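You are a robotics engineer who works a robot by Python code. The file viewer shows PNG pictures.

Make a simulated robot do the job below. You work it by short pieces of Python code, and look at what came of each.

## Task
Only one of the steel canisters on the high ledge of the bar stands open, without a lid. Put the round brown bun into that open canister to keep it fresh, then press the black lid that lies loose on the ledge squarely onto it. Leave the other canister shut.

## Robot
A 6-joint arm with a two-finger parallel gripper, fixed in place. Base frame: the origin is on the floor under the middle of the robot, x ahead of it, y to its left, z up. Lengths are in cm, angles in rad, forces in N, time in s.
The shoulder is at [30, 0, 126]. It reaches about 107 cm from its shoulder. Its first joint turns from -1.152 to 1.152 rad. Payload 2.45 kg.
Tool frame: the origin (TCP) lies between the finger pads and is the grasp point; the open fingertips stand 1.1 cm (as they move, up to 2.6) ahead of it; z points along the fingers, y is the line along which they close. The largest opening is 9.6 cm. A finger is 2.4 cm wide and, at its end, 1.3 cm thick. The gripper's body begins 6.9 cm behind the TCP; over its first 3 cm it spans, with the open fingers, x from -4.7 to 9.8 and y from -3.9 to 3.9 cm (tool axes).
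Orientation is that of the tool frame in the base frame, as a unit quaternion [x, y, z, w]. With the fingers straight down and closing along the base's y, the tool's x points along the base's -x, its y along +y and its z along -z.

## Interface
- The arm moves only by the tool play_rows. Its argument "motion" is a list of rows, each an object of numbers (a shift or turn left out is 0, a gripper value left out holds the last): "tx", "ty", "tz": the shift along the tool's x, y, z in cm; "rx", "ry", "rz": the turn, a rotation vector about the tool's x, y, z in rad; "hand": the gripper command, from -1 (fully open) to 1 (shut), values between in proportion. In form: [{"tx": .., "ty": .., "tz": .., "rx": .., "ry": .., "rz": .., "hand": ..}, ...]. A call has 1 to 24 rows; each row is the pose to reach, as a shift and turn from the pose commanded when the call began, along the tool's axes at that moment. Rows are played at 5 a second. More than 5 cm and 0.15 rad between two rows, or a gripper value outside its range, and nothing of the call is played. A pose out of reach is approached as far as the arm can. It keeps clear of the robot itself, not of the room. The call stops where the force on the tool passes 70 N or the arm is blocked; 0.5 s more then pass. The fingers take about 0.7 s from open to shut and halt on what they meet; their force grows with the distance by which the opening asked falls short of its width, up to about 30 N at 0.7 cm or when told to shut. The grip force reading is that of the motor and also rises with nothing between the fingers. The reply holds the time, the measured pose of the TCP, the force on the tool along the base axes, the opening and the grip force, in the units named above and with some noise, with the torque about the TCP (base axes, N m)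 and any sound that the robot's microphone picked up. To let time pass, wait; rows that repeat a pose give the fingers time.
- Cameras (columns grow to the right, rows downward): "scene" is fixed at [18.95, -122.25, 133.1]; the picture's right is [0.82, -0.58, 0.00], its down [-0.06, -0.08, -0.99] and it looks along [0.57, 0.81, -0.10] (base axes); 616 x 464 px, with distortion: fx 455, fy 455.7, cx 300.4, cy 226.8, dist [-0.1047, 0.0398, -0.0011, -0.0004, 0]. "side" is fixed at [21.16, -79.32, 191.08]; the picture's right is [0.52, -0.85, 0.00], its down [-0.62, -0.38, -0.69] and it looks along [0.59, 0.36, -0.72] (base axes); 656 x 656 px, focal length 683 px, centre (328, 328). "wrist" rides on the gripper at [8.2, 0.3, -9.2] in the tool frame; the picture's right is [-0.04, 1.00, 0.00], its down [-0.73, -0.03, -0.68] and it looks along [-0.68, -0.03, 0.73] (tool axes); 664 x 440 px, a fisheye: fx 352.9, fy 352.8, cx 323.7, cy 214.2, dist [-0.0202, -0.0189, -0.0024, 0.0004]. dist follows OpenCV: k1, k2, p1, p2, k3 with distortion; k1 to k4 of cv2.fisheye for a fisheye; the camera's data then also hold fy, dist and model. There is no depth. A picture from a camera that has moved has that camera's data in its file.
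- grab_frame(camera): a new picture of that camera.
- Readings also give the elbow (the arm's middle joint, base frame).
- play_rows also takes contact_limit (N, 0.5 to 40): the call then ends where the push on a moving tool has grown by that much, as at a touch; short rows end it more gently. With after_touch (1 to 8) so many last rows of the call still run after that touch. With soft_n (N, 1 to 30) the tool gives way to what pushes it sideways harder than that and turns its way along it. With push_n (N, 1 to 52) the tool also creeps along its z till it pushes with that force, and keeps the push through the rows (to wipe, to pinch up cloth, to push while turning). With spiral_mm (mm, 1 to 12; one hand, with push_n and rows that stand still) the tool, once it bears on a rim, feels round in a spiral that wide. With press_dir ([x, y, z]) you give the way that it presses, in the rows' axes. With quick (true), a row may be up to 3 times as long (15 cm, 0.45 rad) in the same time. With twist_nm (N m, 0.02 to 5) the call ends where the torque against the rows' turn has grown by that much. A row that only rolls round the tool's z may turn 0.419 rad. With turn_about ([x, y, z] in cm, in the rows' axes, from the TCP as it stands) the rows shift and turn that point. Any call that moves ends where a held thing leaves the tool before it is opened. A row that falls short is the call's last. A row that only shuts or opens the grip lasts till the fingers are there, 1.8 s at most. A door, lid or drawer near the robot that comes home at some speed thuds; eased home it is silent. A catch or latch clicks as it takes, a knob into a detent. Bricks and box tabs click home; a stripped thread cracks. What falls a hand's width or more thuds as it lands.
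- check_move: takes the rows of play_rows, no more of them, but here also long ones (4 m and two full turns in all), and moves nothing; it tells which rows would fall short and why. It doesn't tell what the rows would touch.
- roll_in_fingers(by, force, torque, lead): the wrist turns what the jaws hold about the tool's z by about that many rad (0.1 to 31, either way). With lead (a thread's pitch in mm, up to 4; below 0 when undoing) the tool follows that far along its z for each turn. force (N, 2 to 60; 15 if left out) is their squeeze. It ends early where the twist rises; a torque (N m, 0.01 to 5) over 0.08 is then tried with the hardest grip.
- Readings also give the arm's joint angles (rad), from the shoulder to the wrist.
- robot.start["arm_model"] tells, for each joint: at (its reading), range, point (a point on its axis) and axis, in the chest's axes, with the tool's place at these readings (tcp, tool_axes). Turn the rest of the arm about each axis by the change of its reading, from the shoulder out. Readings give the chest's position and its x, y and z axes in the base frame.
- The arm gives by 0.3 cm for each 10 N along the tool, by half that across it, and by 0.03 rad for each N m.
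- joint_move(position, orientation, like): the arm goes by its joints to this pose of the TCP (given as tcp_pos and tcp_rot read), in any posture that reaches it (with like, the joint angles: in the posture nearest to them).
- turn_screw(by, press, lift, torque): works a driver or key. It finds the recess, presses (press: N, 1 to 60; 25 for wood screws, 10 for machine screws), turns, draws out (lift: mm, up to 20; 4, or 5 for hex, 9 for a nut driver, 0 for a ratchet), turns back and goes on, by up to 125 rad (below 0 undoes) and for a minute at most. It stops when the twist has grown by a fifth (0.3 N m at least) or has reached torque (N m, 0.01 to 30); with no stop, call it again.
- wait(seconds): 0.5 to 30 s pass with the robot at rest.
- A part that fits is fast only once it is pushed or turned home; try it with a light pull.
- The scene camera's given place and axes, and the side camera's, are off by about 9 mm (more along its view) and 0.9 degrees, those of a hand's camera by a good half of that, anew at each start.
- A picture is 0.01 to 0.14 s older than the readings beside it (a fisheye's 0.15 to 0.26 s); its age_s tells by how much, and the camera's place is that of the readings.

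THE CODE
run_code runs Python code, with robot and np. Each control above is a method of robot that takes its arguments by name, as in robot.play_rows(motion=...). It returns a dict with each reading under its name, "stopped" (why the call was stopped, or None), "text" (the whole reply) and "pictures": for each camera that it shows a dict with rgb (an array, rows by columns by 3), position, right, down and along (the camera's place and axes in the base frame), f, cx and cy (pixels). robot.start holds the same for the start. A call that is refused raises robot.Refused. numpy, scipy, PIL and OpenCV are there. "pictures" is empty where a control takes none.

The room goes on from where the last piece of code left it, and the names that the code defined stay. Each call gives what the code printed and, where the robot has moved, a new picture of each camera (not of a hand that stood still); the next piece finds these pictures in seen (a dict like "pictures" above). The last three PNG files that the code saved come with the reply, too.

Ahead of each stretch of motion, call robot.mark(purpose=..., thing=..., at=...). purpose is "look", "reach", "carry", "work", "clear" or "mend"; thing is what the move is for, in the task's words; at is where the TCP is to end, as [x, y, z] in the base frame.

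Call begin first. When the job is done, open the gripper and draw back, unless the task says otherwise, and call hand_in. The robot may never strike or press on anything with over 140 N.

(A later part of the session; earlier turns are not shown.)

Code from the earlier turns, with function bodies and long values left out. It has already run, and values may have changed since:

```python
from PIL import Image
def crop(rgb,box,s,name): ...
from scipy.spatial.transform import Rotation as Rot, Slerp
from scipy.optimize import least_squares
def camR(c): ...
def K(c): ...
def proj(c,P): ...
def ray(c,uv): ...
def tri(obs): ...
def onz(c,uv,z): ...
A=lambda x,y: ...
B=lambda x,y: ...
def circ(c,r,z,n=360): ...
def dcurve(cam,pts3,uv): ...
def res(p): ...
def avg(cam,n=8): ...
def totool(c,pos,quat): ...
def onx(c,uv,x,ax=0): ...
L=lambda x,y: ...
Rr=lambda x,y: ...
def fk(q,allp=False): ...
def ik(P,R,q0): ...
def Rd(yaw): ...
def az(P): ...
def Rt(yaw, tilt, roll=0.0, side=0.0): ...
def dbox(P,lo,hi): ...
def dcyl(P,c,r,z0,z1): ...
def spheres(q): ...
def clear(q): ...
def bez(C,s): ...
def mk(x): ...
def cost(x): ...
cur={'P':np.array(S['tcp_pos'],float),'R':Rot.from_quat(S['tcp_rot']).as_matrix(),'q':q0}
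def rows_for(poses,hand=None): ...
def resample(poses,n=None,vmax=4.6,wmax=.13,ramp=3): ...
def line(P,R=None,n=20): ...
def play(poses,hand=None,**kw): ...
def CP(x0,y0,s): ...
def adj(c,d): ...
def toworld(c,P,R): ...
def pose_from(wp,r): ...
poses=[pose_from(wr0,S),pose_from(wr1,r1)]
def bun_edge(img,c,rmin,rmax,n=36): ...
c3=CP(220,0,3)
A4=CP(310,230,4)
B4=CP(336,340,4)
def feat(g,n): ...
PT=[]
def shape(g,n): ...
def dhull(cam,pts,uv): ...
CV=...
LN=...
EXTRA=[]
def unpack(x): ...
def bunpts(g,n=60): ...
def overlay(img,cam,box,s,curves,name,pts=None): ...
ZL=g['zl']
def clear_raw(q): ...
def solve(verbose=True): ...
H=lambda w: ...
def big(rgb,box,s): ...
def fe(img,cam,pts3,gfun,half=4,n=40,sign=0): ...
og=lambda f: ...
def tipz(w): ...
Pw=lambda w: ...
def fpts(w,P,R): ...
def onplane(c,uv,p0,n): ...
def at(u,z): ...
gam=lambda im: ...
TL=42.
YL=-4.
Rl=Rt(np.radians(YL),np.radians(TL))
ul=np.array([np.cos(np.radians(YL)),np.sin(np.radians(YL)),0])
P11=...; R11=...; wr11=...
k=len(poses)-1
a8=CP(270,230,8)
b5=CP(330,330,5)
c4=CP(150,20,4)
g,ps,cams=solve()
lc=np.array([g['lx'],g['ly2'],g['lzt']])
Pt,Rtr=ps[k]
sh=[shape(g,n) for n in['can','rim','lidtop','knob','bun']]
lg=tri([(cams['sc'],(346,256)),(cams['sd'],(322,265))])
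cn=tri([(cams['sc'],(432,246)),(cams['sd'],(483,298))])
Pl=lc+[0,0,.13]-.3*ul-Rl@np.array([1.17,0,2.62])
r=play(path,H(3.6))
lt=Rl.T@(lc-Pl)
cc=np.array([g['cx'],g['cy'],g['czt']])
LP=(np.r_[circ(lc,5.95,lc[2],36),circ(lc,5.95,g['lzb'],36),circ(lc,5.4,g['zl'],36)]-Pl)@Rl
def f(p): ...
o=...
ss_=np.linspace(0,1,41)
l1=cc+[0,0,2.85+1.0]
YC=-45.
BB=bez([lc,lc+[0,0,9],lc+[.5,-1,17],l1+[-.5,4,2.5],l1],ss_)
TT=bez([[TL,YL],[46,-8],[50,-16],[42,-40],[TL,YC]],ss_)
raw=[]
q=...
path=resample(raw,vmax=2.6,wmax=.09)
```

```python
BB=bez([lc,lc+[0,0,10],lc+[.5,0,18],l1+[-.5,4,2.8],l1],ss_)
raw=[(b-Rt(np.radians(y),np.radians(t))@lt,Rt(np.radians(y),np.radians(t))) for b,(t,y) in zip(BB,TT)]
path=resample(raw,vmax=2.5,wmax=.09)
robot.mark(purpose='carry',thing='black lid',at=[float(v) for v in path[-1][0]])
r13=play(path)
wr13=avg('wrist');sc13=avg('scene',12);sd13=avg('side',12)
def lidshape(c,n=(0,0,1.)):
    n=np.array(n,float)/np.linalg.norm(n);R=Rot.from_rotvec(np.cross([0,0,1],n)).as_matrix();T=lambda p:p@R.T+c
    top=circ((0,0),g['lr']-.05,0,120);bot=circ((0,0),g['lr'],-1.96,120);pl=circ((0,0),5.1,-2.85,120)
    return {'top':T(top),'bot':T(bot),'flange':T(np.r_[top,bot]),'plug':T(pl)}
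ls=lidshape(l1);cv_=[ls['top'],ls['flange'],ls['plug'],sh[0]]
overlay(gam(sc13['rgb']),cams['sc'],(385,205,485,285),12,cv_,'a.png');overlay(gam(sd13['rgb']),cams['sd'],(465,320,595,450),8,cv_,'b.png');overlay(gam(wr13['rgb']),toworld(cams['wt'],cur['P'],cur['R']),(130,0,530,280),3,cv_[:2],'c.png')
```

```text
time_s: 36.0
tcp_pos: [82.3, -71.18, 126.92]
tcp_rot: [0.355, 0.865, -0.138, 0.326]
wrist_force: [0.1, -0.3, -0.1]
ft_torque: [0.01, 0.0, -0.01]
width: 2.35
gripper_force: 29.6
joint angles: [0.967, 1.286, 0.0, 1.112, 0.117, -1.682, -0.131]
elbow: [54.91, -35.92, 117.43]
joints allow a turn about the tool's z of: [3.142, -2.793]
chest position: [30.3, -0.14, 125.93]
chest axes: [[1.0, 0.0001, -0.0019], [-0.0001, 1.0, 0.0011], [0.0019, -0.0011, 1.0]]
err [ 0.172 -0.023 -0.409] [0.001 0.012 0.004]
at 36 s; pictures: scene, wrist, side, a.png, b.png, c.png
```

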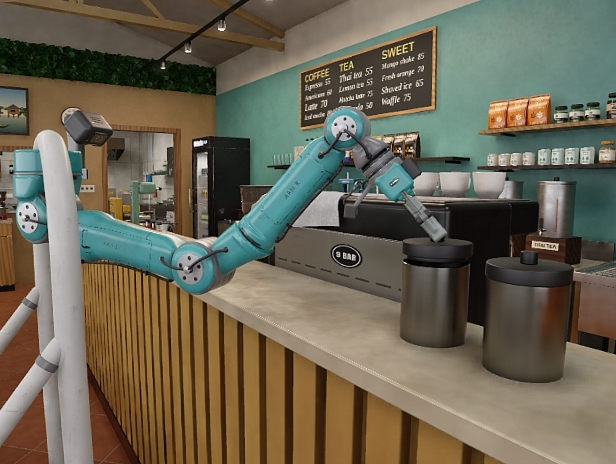

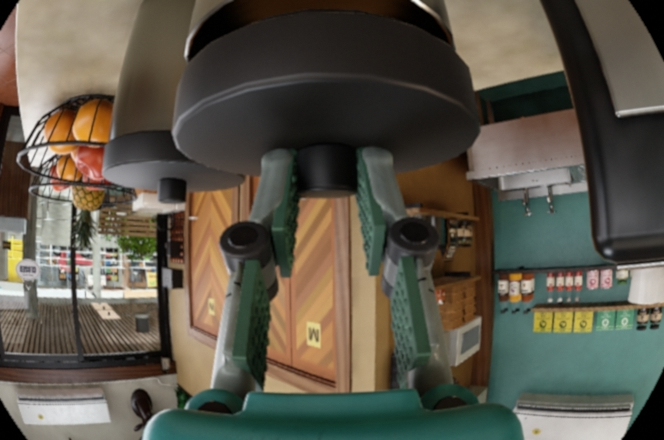

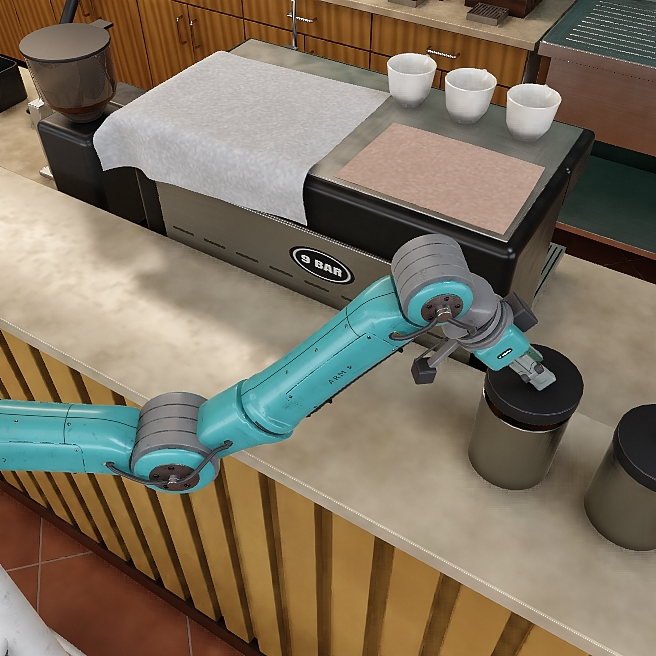

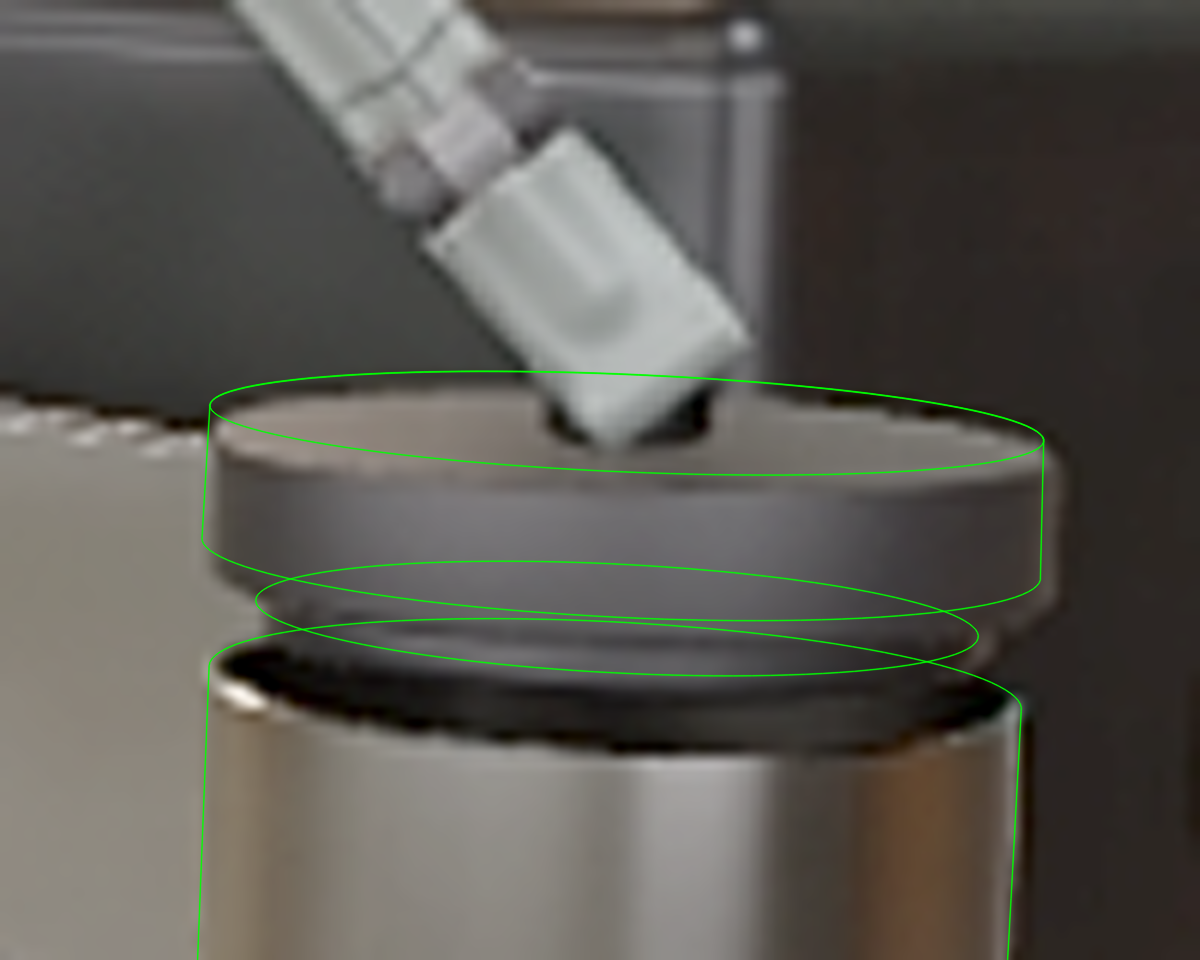

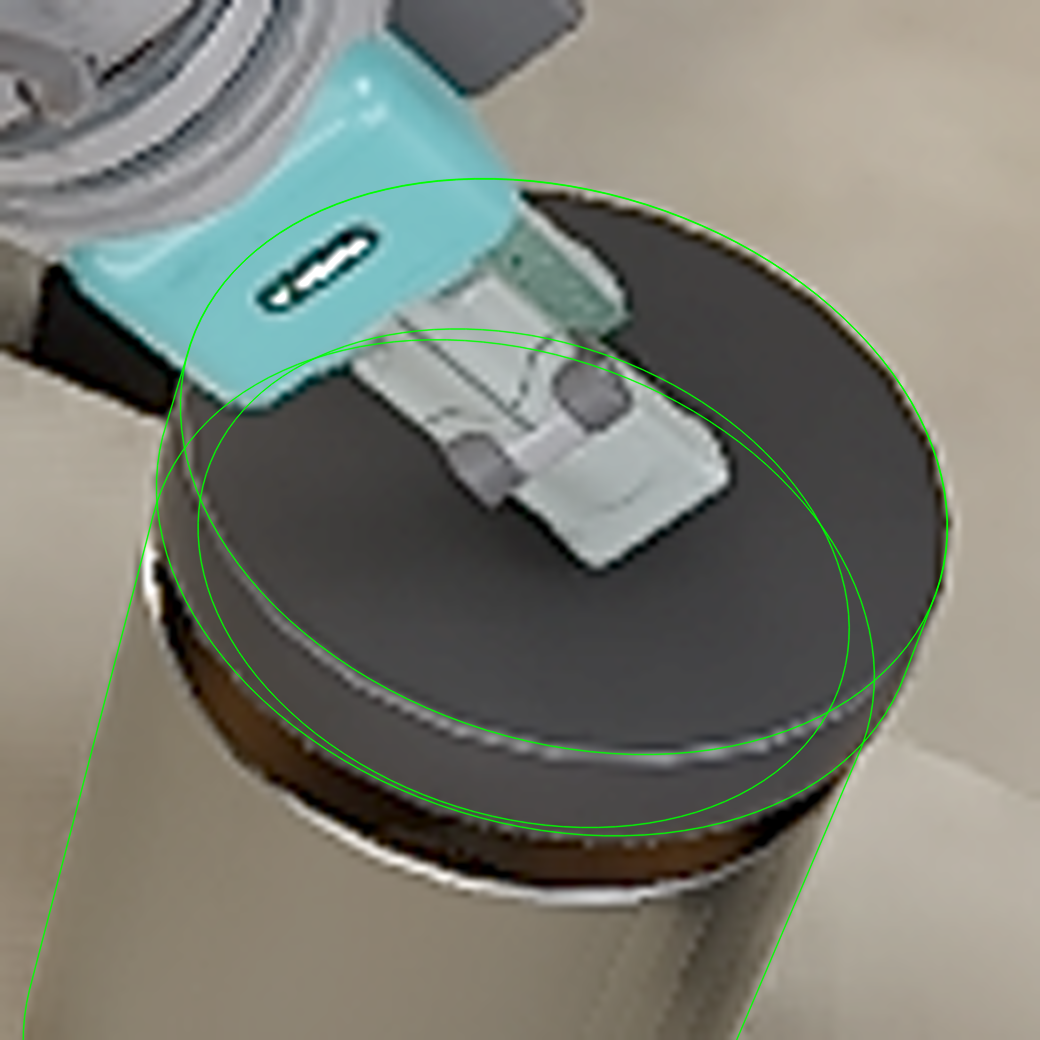

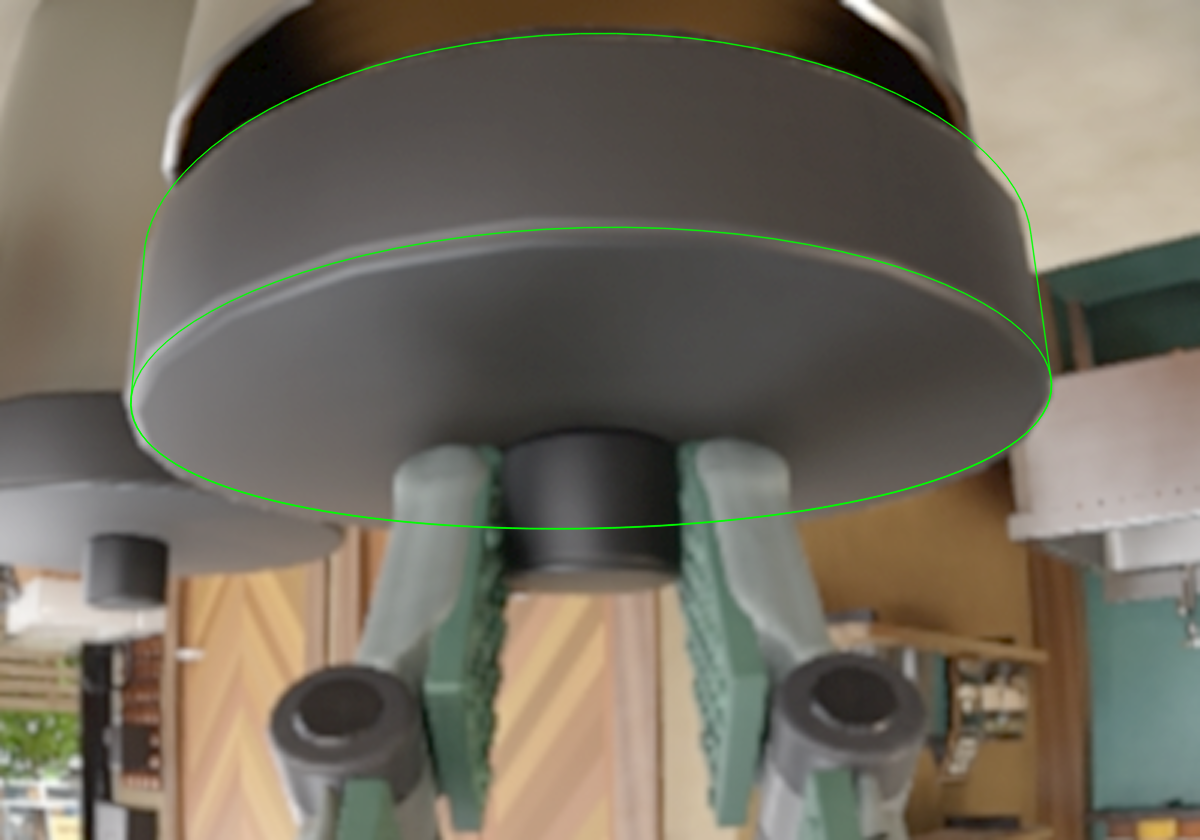

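```python
a12b=CP(385,205,12);b8b=CP(465,320,8);c3e=CP(130,0,3)
def f(p):
    s=lidshape(p[:3],[p[3],p[4],1])
    dR=Rot.from_rotvec([-p[4],p[3],p[5]]).as_matrix();R=dR@cur['R'];P=p[:3]-R@lt
    cw=toworld(cams['wt'],P,R)
    return np.r_[dhull(cams['sc'],s['flange'],a12b((213,470),(210,540),(1060,490),(1056,590),(300,396),(450,388),(850,404),(980,428),(620,638),(800,640)))/.5,
      dhull(cams['sc'],s['top'],a12b((300,462),(620,489),(850,491),(1000,481)))/.5,
      dhull(cams['sd'],s['top'],b8b((540,190),(700,229),(850,329),(930,440),(950,530),(860,700),(760,747),(660,760),(530,745),(380,693),(260,600),(195,470)))/.5,
      dhull(cams['sd'],s['flange'],b8b((158,480),(310,746),(450,815),(610,843),(720,835),(900,690)))/.5,
      dhull(cw,sh[1],c3e((163,160),(178,103),(215,52),(275,3),(870,3),(928,55),(966,105)))/1.5,p[5]/.01]
o=least_squares(f,np.r_[l1,0,0,0],loss='soft_l1');print(o.x,o.x[:3]-l1,o.fun,np.sqrt(np.diag(np.linalg.inv(o.jac.T@o.jac))));lo=o.x
```

```text
[ 83.095 -72.025 124.176  -0.006   0.003  -0.001] [ 0.129 -0.031 -0.293] [ 0.169  0.047  1.841  1.467  0.59   0.308  0.46  -0.175 -0.124 -0.159  0.146 -0.74  -0.575  0.102 -0.403  0.39   0.183  0.7    0.851  0.467  0.279
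 -0.333 -1.07   0.081  0.3   -1.553  0.195  0.219 -0.067  0.198  1.379 -0.161  0.06  -0.404 -0.57  -0.494 -3.892 -5.34  -4.731 -0.078] [0.028 0.026 0.031 0.005 0.006 0.01 ]
at 36 s; pictures: none, as the robot has not moved
```

```python
Rc=cur['R'].copy()
cur['R']=Rot.from_rotvec(.7*np.array([-lo[4],lo[3],0])).as_matrix()@Rc
cur['P']=lo[:3]+.04*Rc[:,1]-cur['R']@lt
Pz=lambda z:np.array([cc[0],cc[1],z])-Rc@lt
zs=[123.95,123.7,123.45,123.2,123.0,122.85,122.7,122.55,122.4,122.25]
robot.mark(purpose='carry',thing='black lid',at=[float(v) for v in Pz(122.56)])
r14=play([(Pz(z),Rc) for z in zs],contact_limit=10)
def look(z=122.58):
    global wrX,scX,sdX
    wrX=avg('wrist');scX=avg('scene',12);sdX=avg('side',12)
    ls=lidshape(np.array([cc[0],cc[1],z]));cv_=[ls['top'],ls['flange'],sh[0]]
    overlay(gam(scX['rgb']),cams['sc'],(385,220,495,355),8,cv_,'a.png');overlay(gam(sdX['rgb']),cams['sd'],(455,330,595,500),6,cv_,'b.png');crop(gam(scX['rgb']),(390,230,580,310),7,'c.png')
look()
```

```text
time_s: 38.2
tcp_pos: [82.04, -71.17, 125.55]
tcp_rot: [0.36, 0.863, -0.137, 0.326]
wrist_force: [0.2, 0.0, 7.7]
ft_torque: [0.19, -0.19, 0.0]
width: 2.35
gripper_force: 29.5
joint angles: [0.97, 1.257, 0.0, 1.136, 0.119, -1.676, -0.122]
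elbow: [54.59, -35.72, 116.25]
joints allow a turn about the tool's z of: [3.142, -2.793]
chest position: [30.28, -0.11, 125.93]
chest axes: [[1.0, 0.0, -0.0017], [0.0, 1.0, 0.0008], [0.0017, -0.0008, 1.0]]
err [-0.088 -0.013  0.44 ] [ 0.006  0.008 -0.006]
at 38 s; pictures: scene, wrist, side, a.png, b.png, c.png
```

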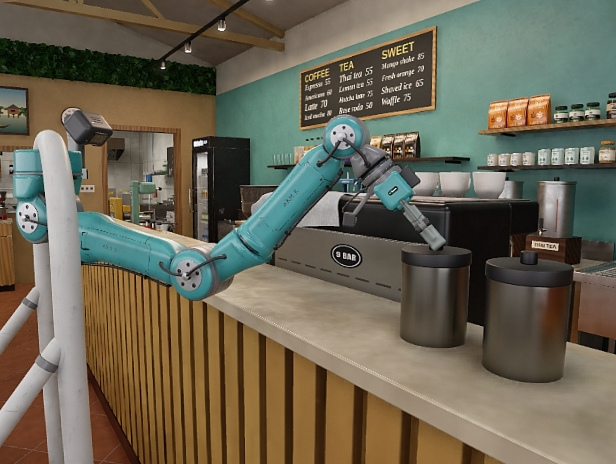

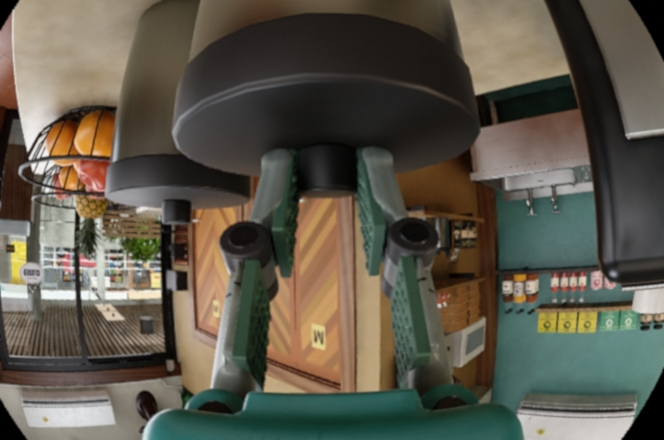

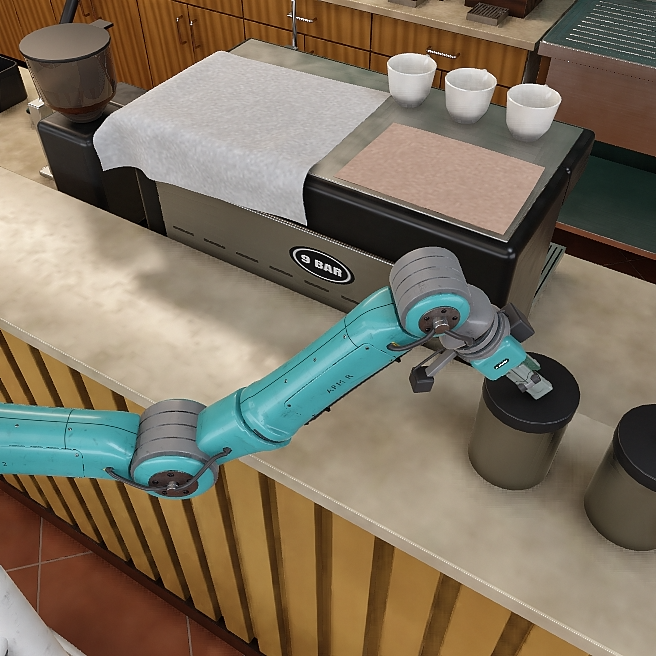

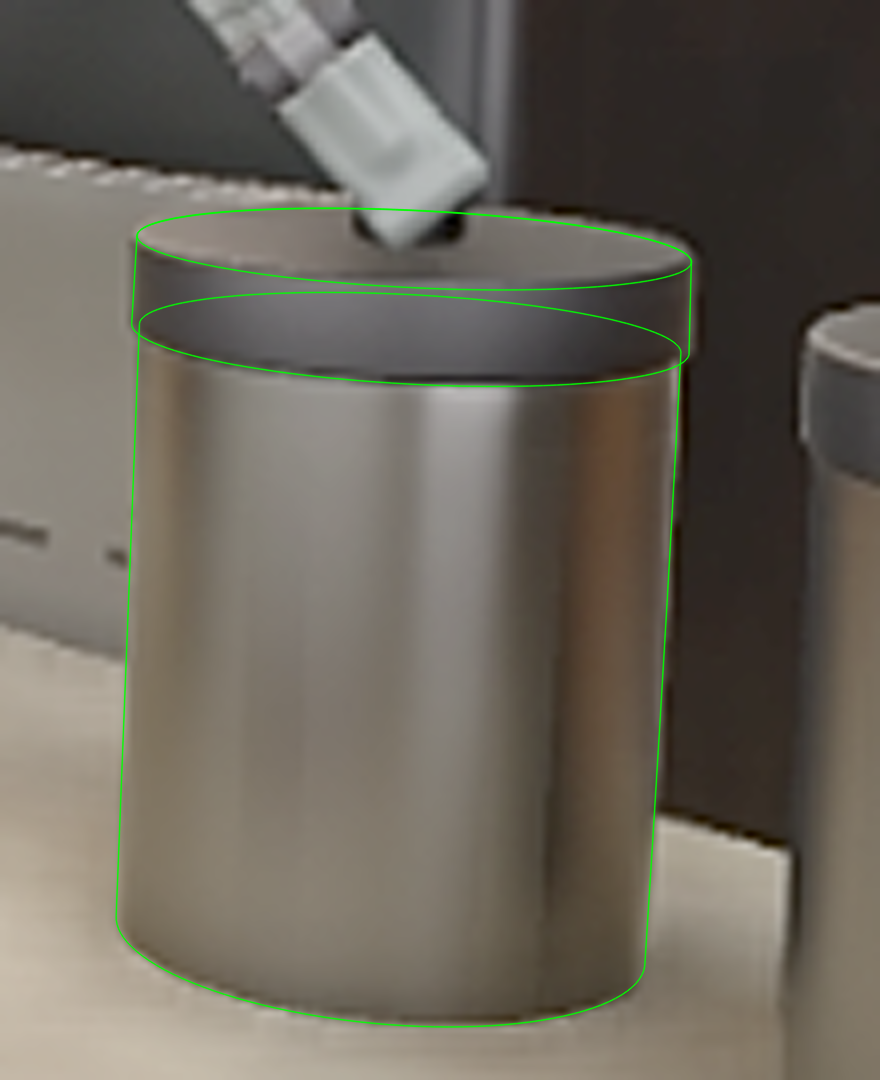

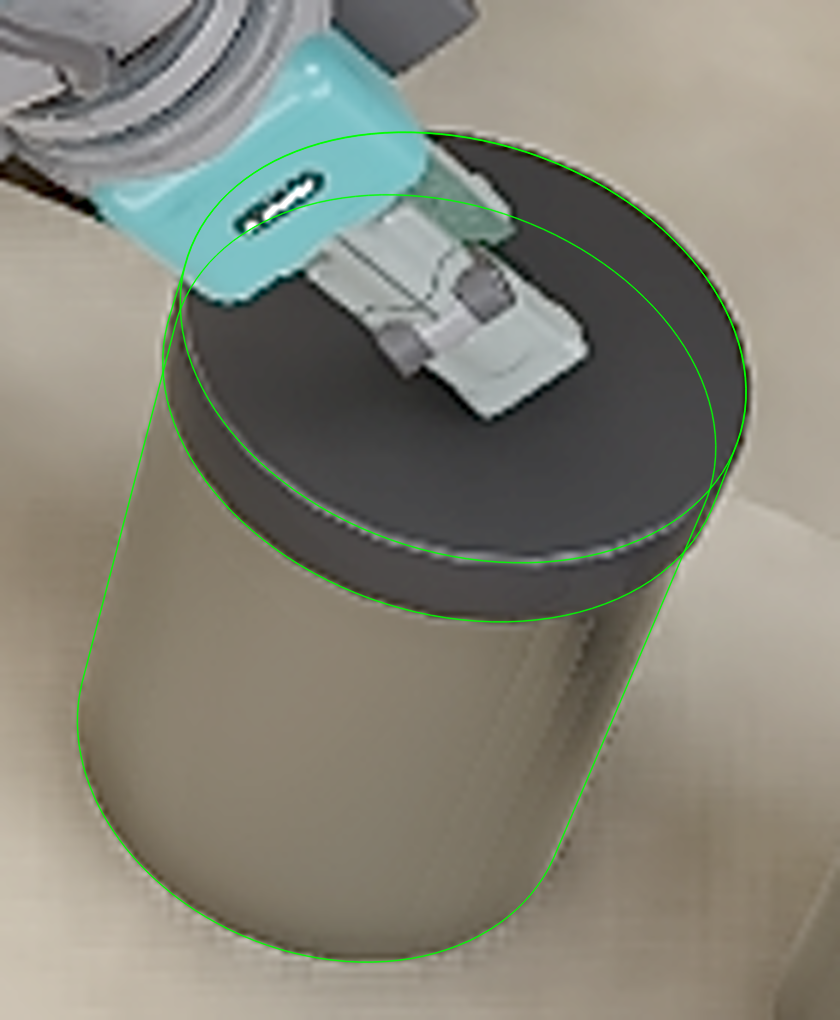

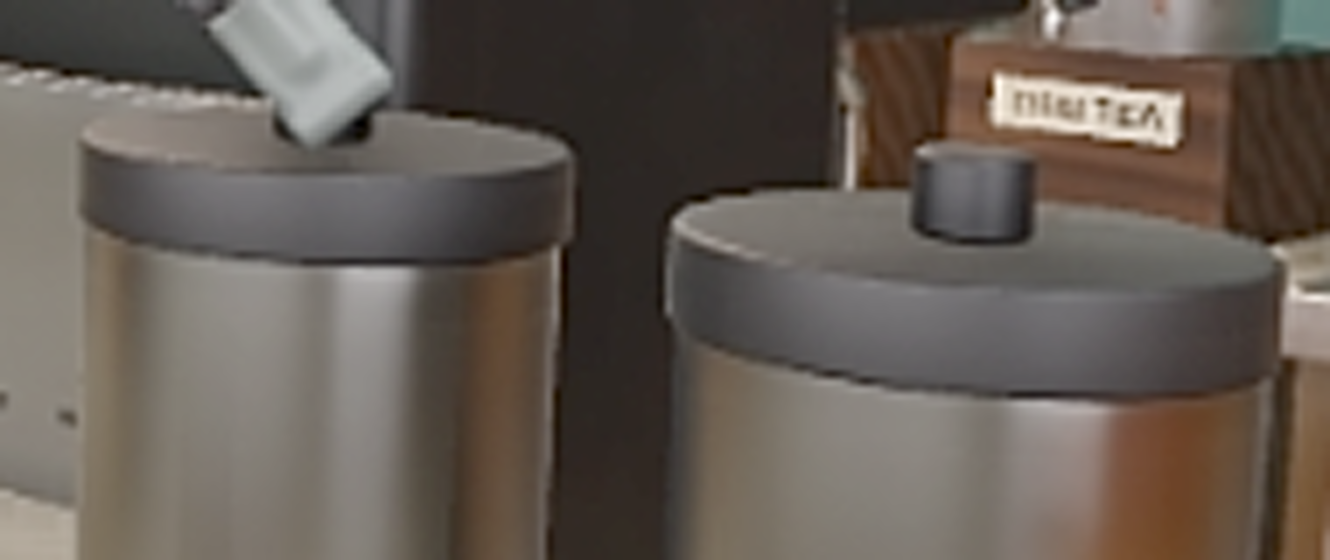

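```python
pd=cur['R'].T@np.array([0,0,-1.])
R2=Rot.from_rotvec([.004,-.002,0]).as_matrix()@cur['R']
robot.mark(purpose='work',thing='black lid',at=[float(v) for v in Pz(122.56)])
r15=play([(cur['P'],R2)]*7,push_n=35,press_dir=[float(v) for v in pd])
look()
```

```text
time_s: 39.8
tcp_pos: [81.96, -71.17, 125.41]
tcp_rot: [0.358, 0.858, -0.145, 0.339]
wrist_force: [4.5, -5.5, 34.5]
mean force: [3.8, -4.4, 30.94]
ft_torque: [-0.15, -0.46, 0.03]
width: 2.35
gripper_force: 28.6
joint angles: [0.97, 1.236, 0.0, 1.169, 0.12, -1.656, -0.124]
elbow: [54.3, -35.88, 114.94]
joints allow a turn about the tool's z of: [3.142, -2.793]
chest position: [30.21, -0.09, 125.91]
chest axes: [[1.0, 0.0, -0.0012], [0.0, 1.0, 0.0003], [0.0012, -0.0003, 1.0]]
at 40 s; pictures: scene, wrist, side, a.png, b.png, c.png
```

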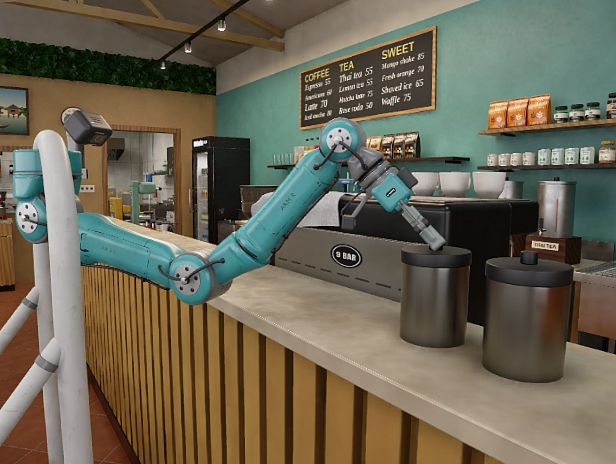

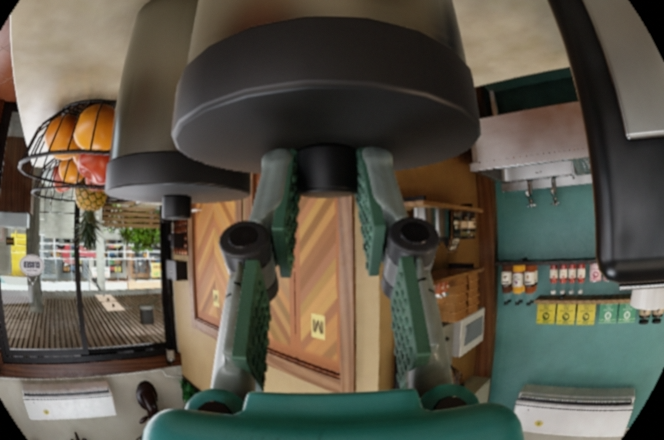

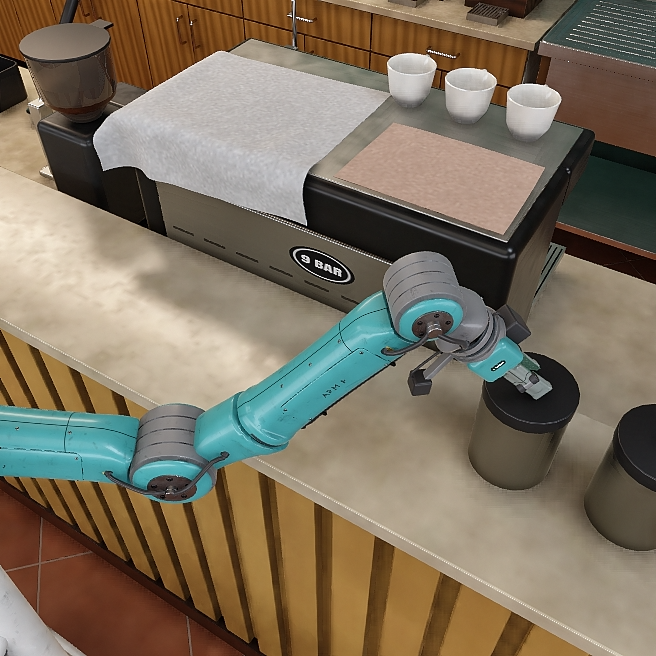

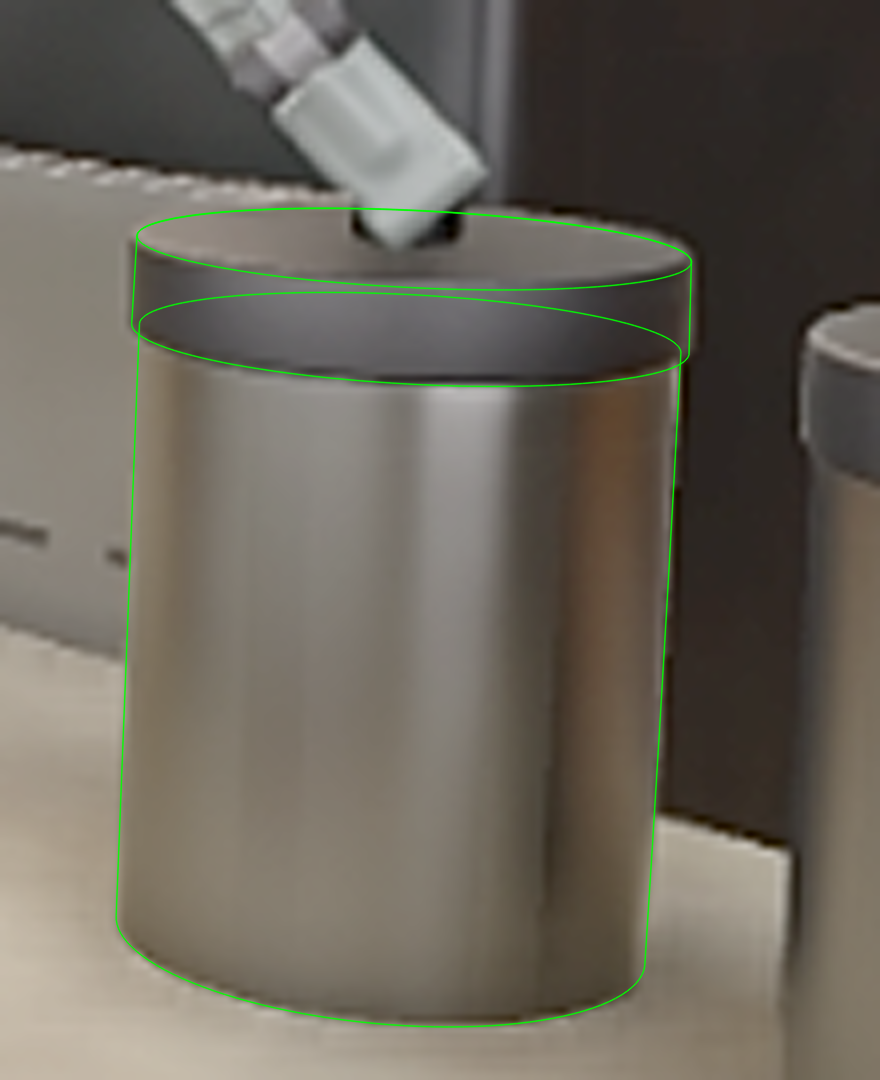

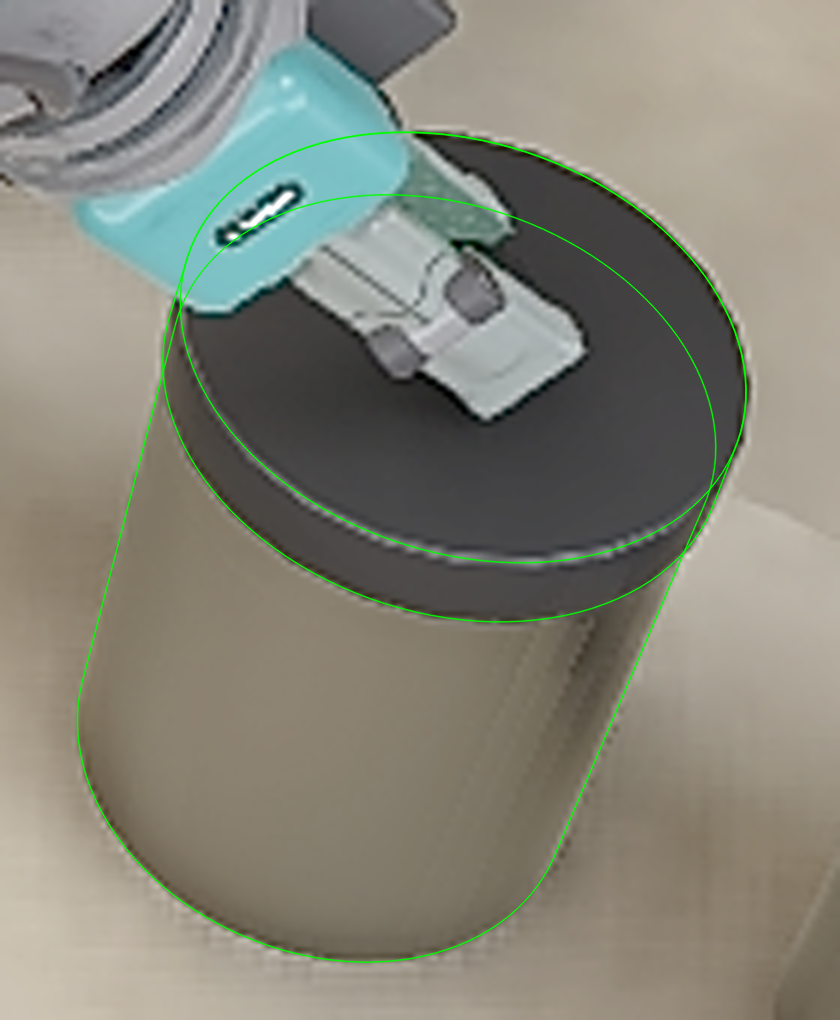

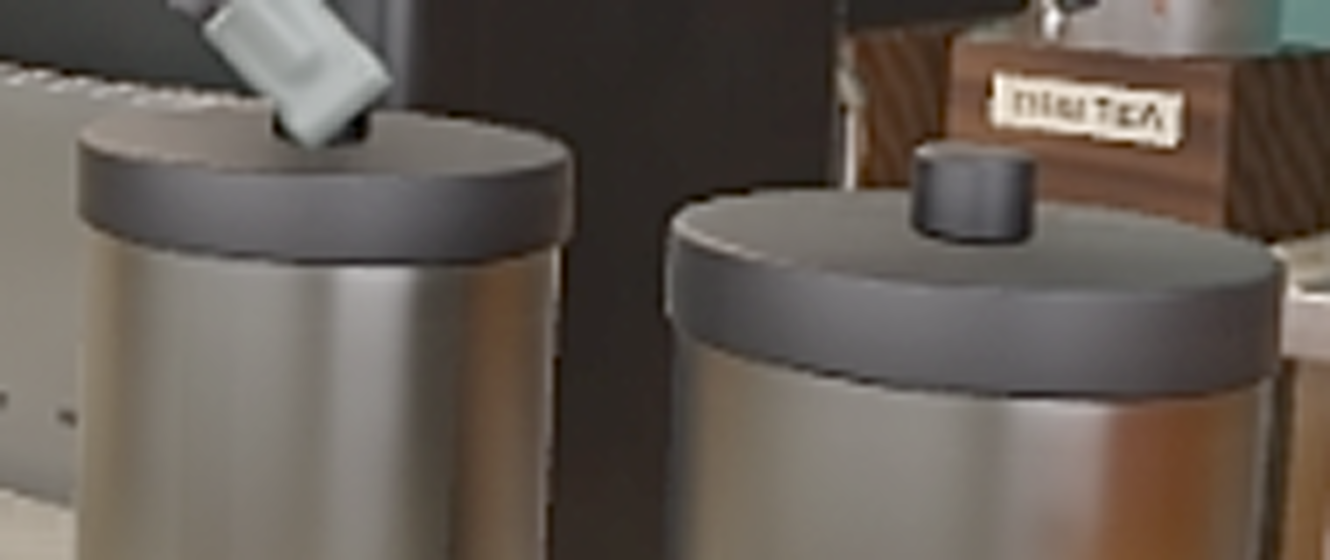

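```python
scP,sdP,wrP=scX,sdX,wrX
P0=cur['P'].copy()
robot.mark(purpose='work',thing='black lid',at=[float(v) for v in P0+[0,0,.5]])
r16=play([(P0+[0,0,d],cur['R']) for d in(.3,.6,.9,1.15,1.35,1.5,1.5,1.5)])
look()
Image.fromarray(np.hstack([big(gam(scX['rgb']),(390,230,480,355),6),big(np.clip(128+3*(scX['rgb'].astype(int)-scP['rgb']),0,255).astype(np.uint8),(390,230,480,355),6)])).save('c.png')
```

```text
time_s: 41.5
tcp_pos: [82.01, -71.22, 125.44]
tcp_rot: [0.36, 0.862, -0.139, 0.329]
wrist_force: [0.2, 1.0, 6.4]
mean force: [0.11, 1.18, 6.47]
ft_torque: [-0.01, -0.2, -0.1]
width: 2.35
gripper_force: 28.6
joint angles: [0.969, 1.251, 0.0, 1.145, 0.115, -1.672, -0.122]
elbow: [54.49, -35.88, 115.92]
joints allow a turn about the tool's z of: [3.142, -2.793]
chest position: [30.08, -0.12, 125.79]
chest axes: [[1.0, 0.0, -0.0017], [0.0, 1.0, 0.0008], [0.0017, -0.0008, 1.0]]
err [ 0.05 -0.05 -1.47] [0.02  0.015 0.001]
at 42 s; pictures: scene, wrist, side, a.png, b.png, c.png
```

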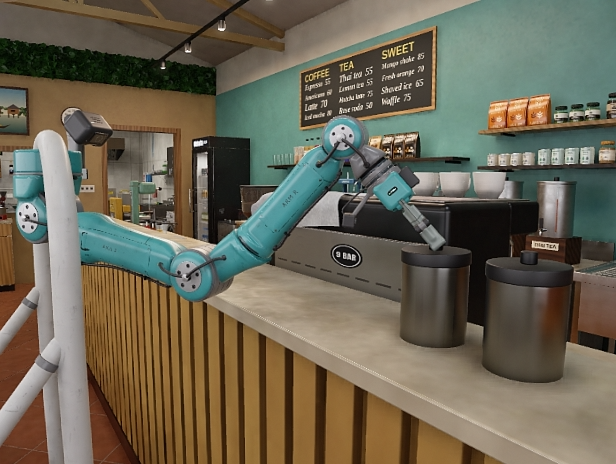

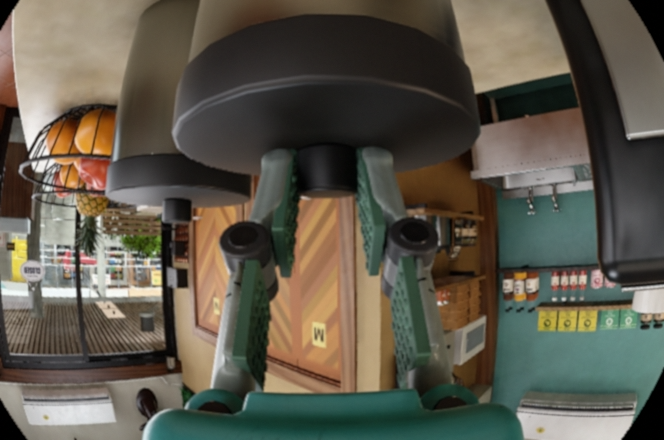

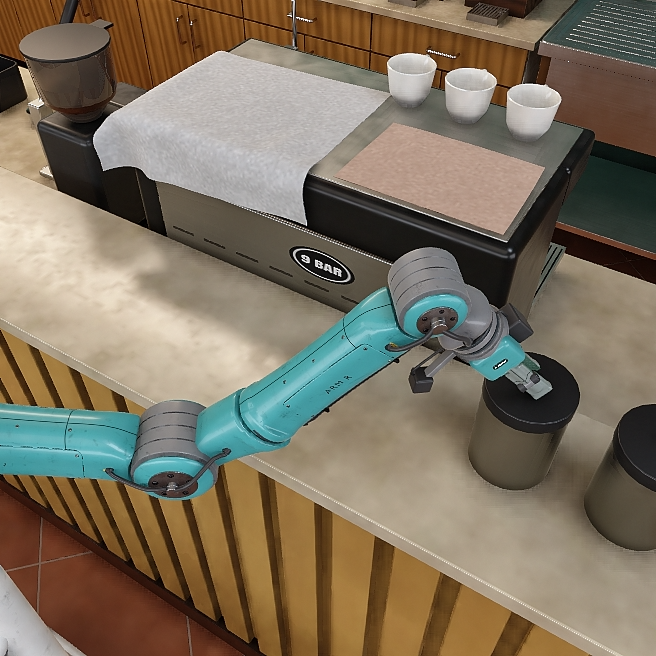

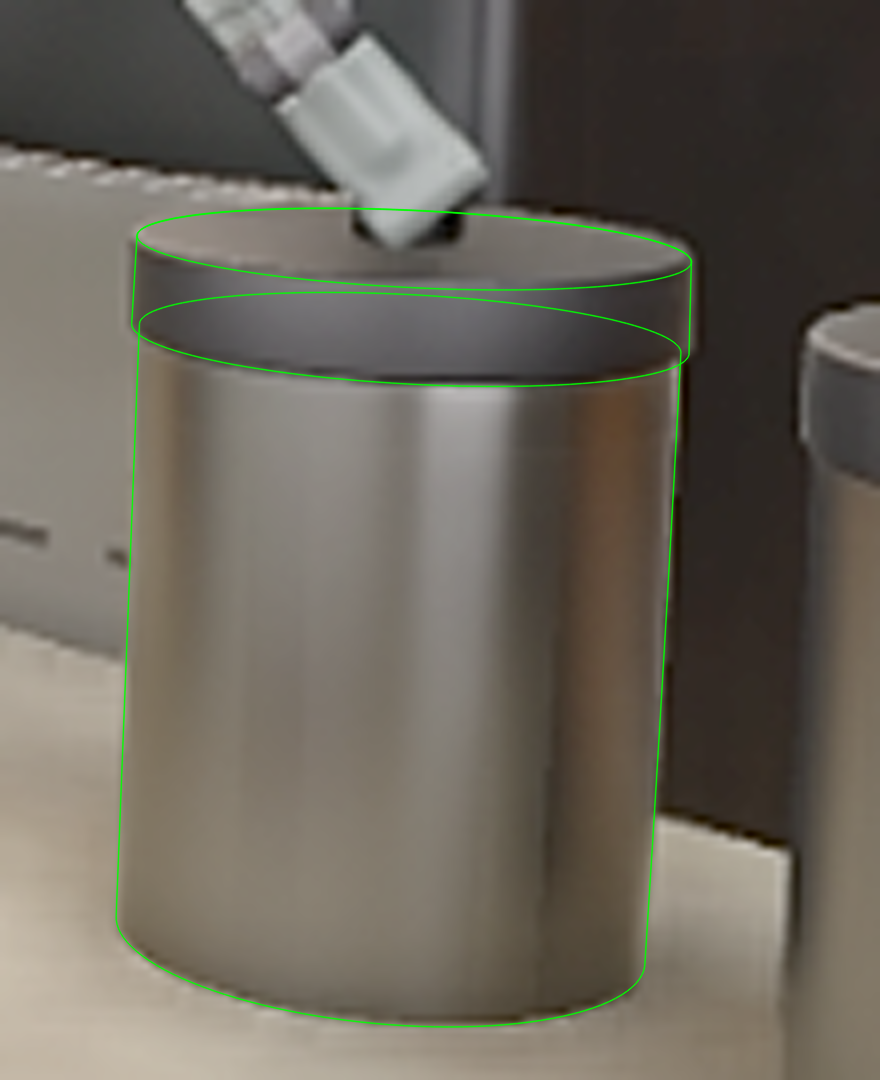

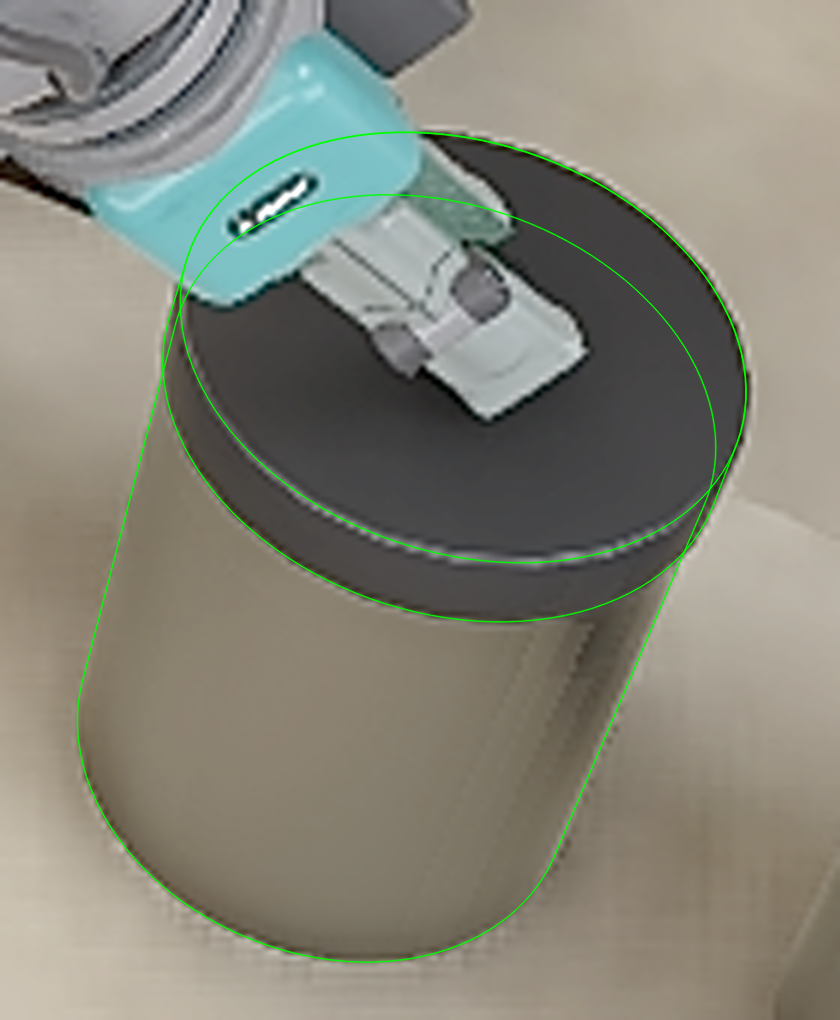

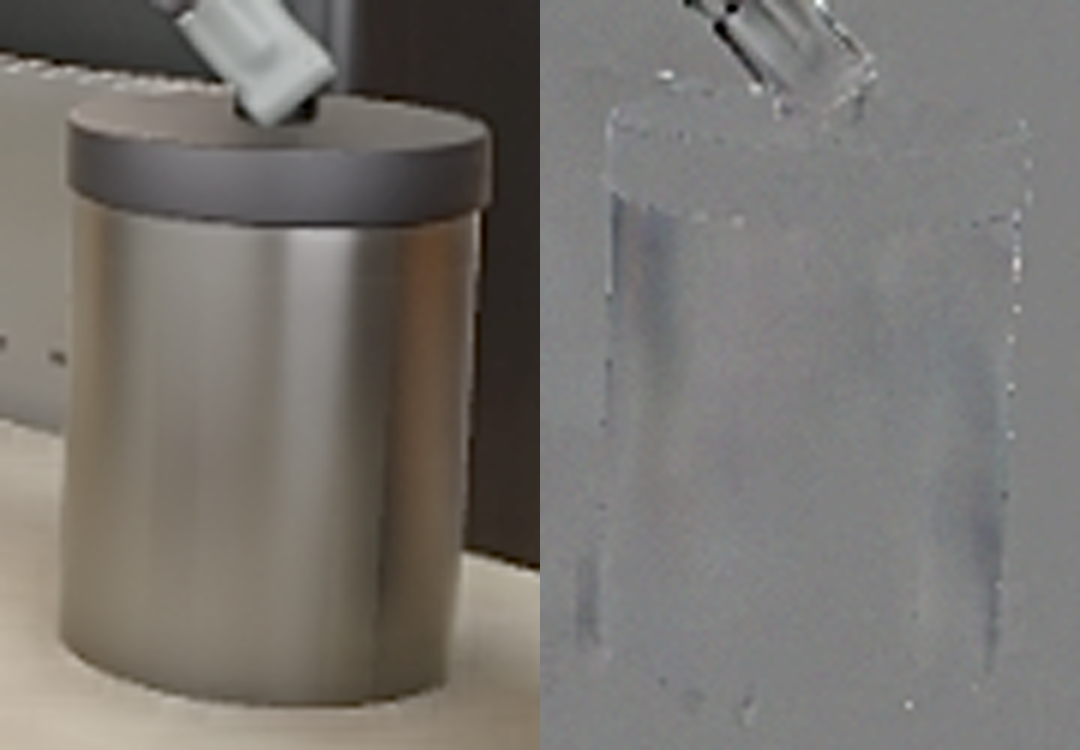

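```python
scP,sdP,wrP=scX,sdX,wrX
P1=cur['P'].copy()
r17=play([(P1+[0,0,d],cur['R']) for d in(.3,.55,.75,.9,.9,.9)])
look()
Image.fromarray(np.hstack([big(gam(scX['rgb']),(390,230,480,355),6),big(np.clip(128+3*(scX['rgb'].astype(int)-scP['rgb']),0,255).astype(np.uint8),(390,230,480,355),6)])).save('c.png')
```

```text
time_s: 42.8
tcp_pos: [82.18, -71.26, 125.96]
tcp_rot: [0.36, 0.864, -0.14, 0.323]
wrist_force: [-0.4, -0.7, -0.4]
mean force: [-0.06, 0.16, -0.44]
ft_torque: [0.0, 0.01, -0.01]
width: 2.35
gripper_force: 28.9
joint angles: [0.969, 1.267, 0.0, 1.127, 0.112, -1.679, -0.127]
elbow: [54.58, -36.06, 116.48]
joints allow a turn about the tool's z of: [3.142, -2.793]
chest position: [30.11, -0.16, 125.79]
chest axes: [[1.0, 0.0, -0.0019], [0.0, 1.0, 0.0011], [0.0019, -0.0011, 1.0]]
err [ 0.22 -0.09 -1.85] [ 0.023  0.027 -0.   ]
at 43 s; pictures: scene, wrist, side, a.png, b.png, c.png
```

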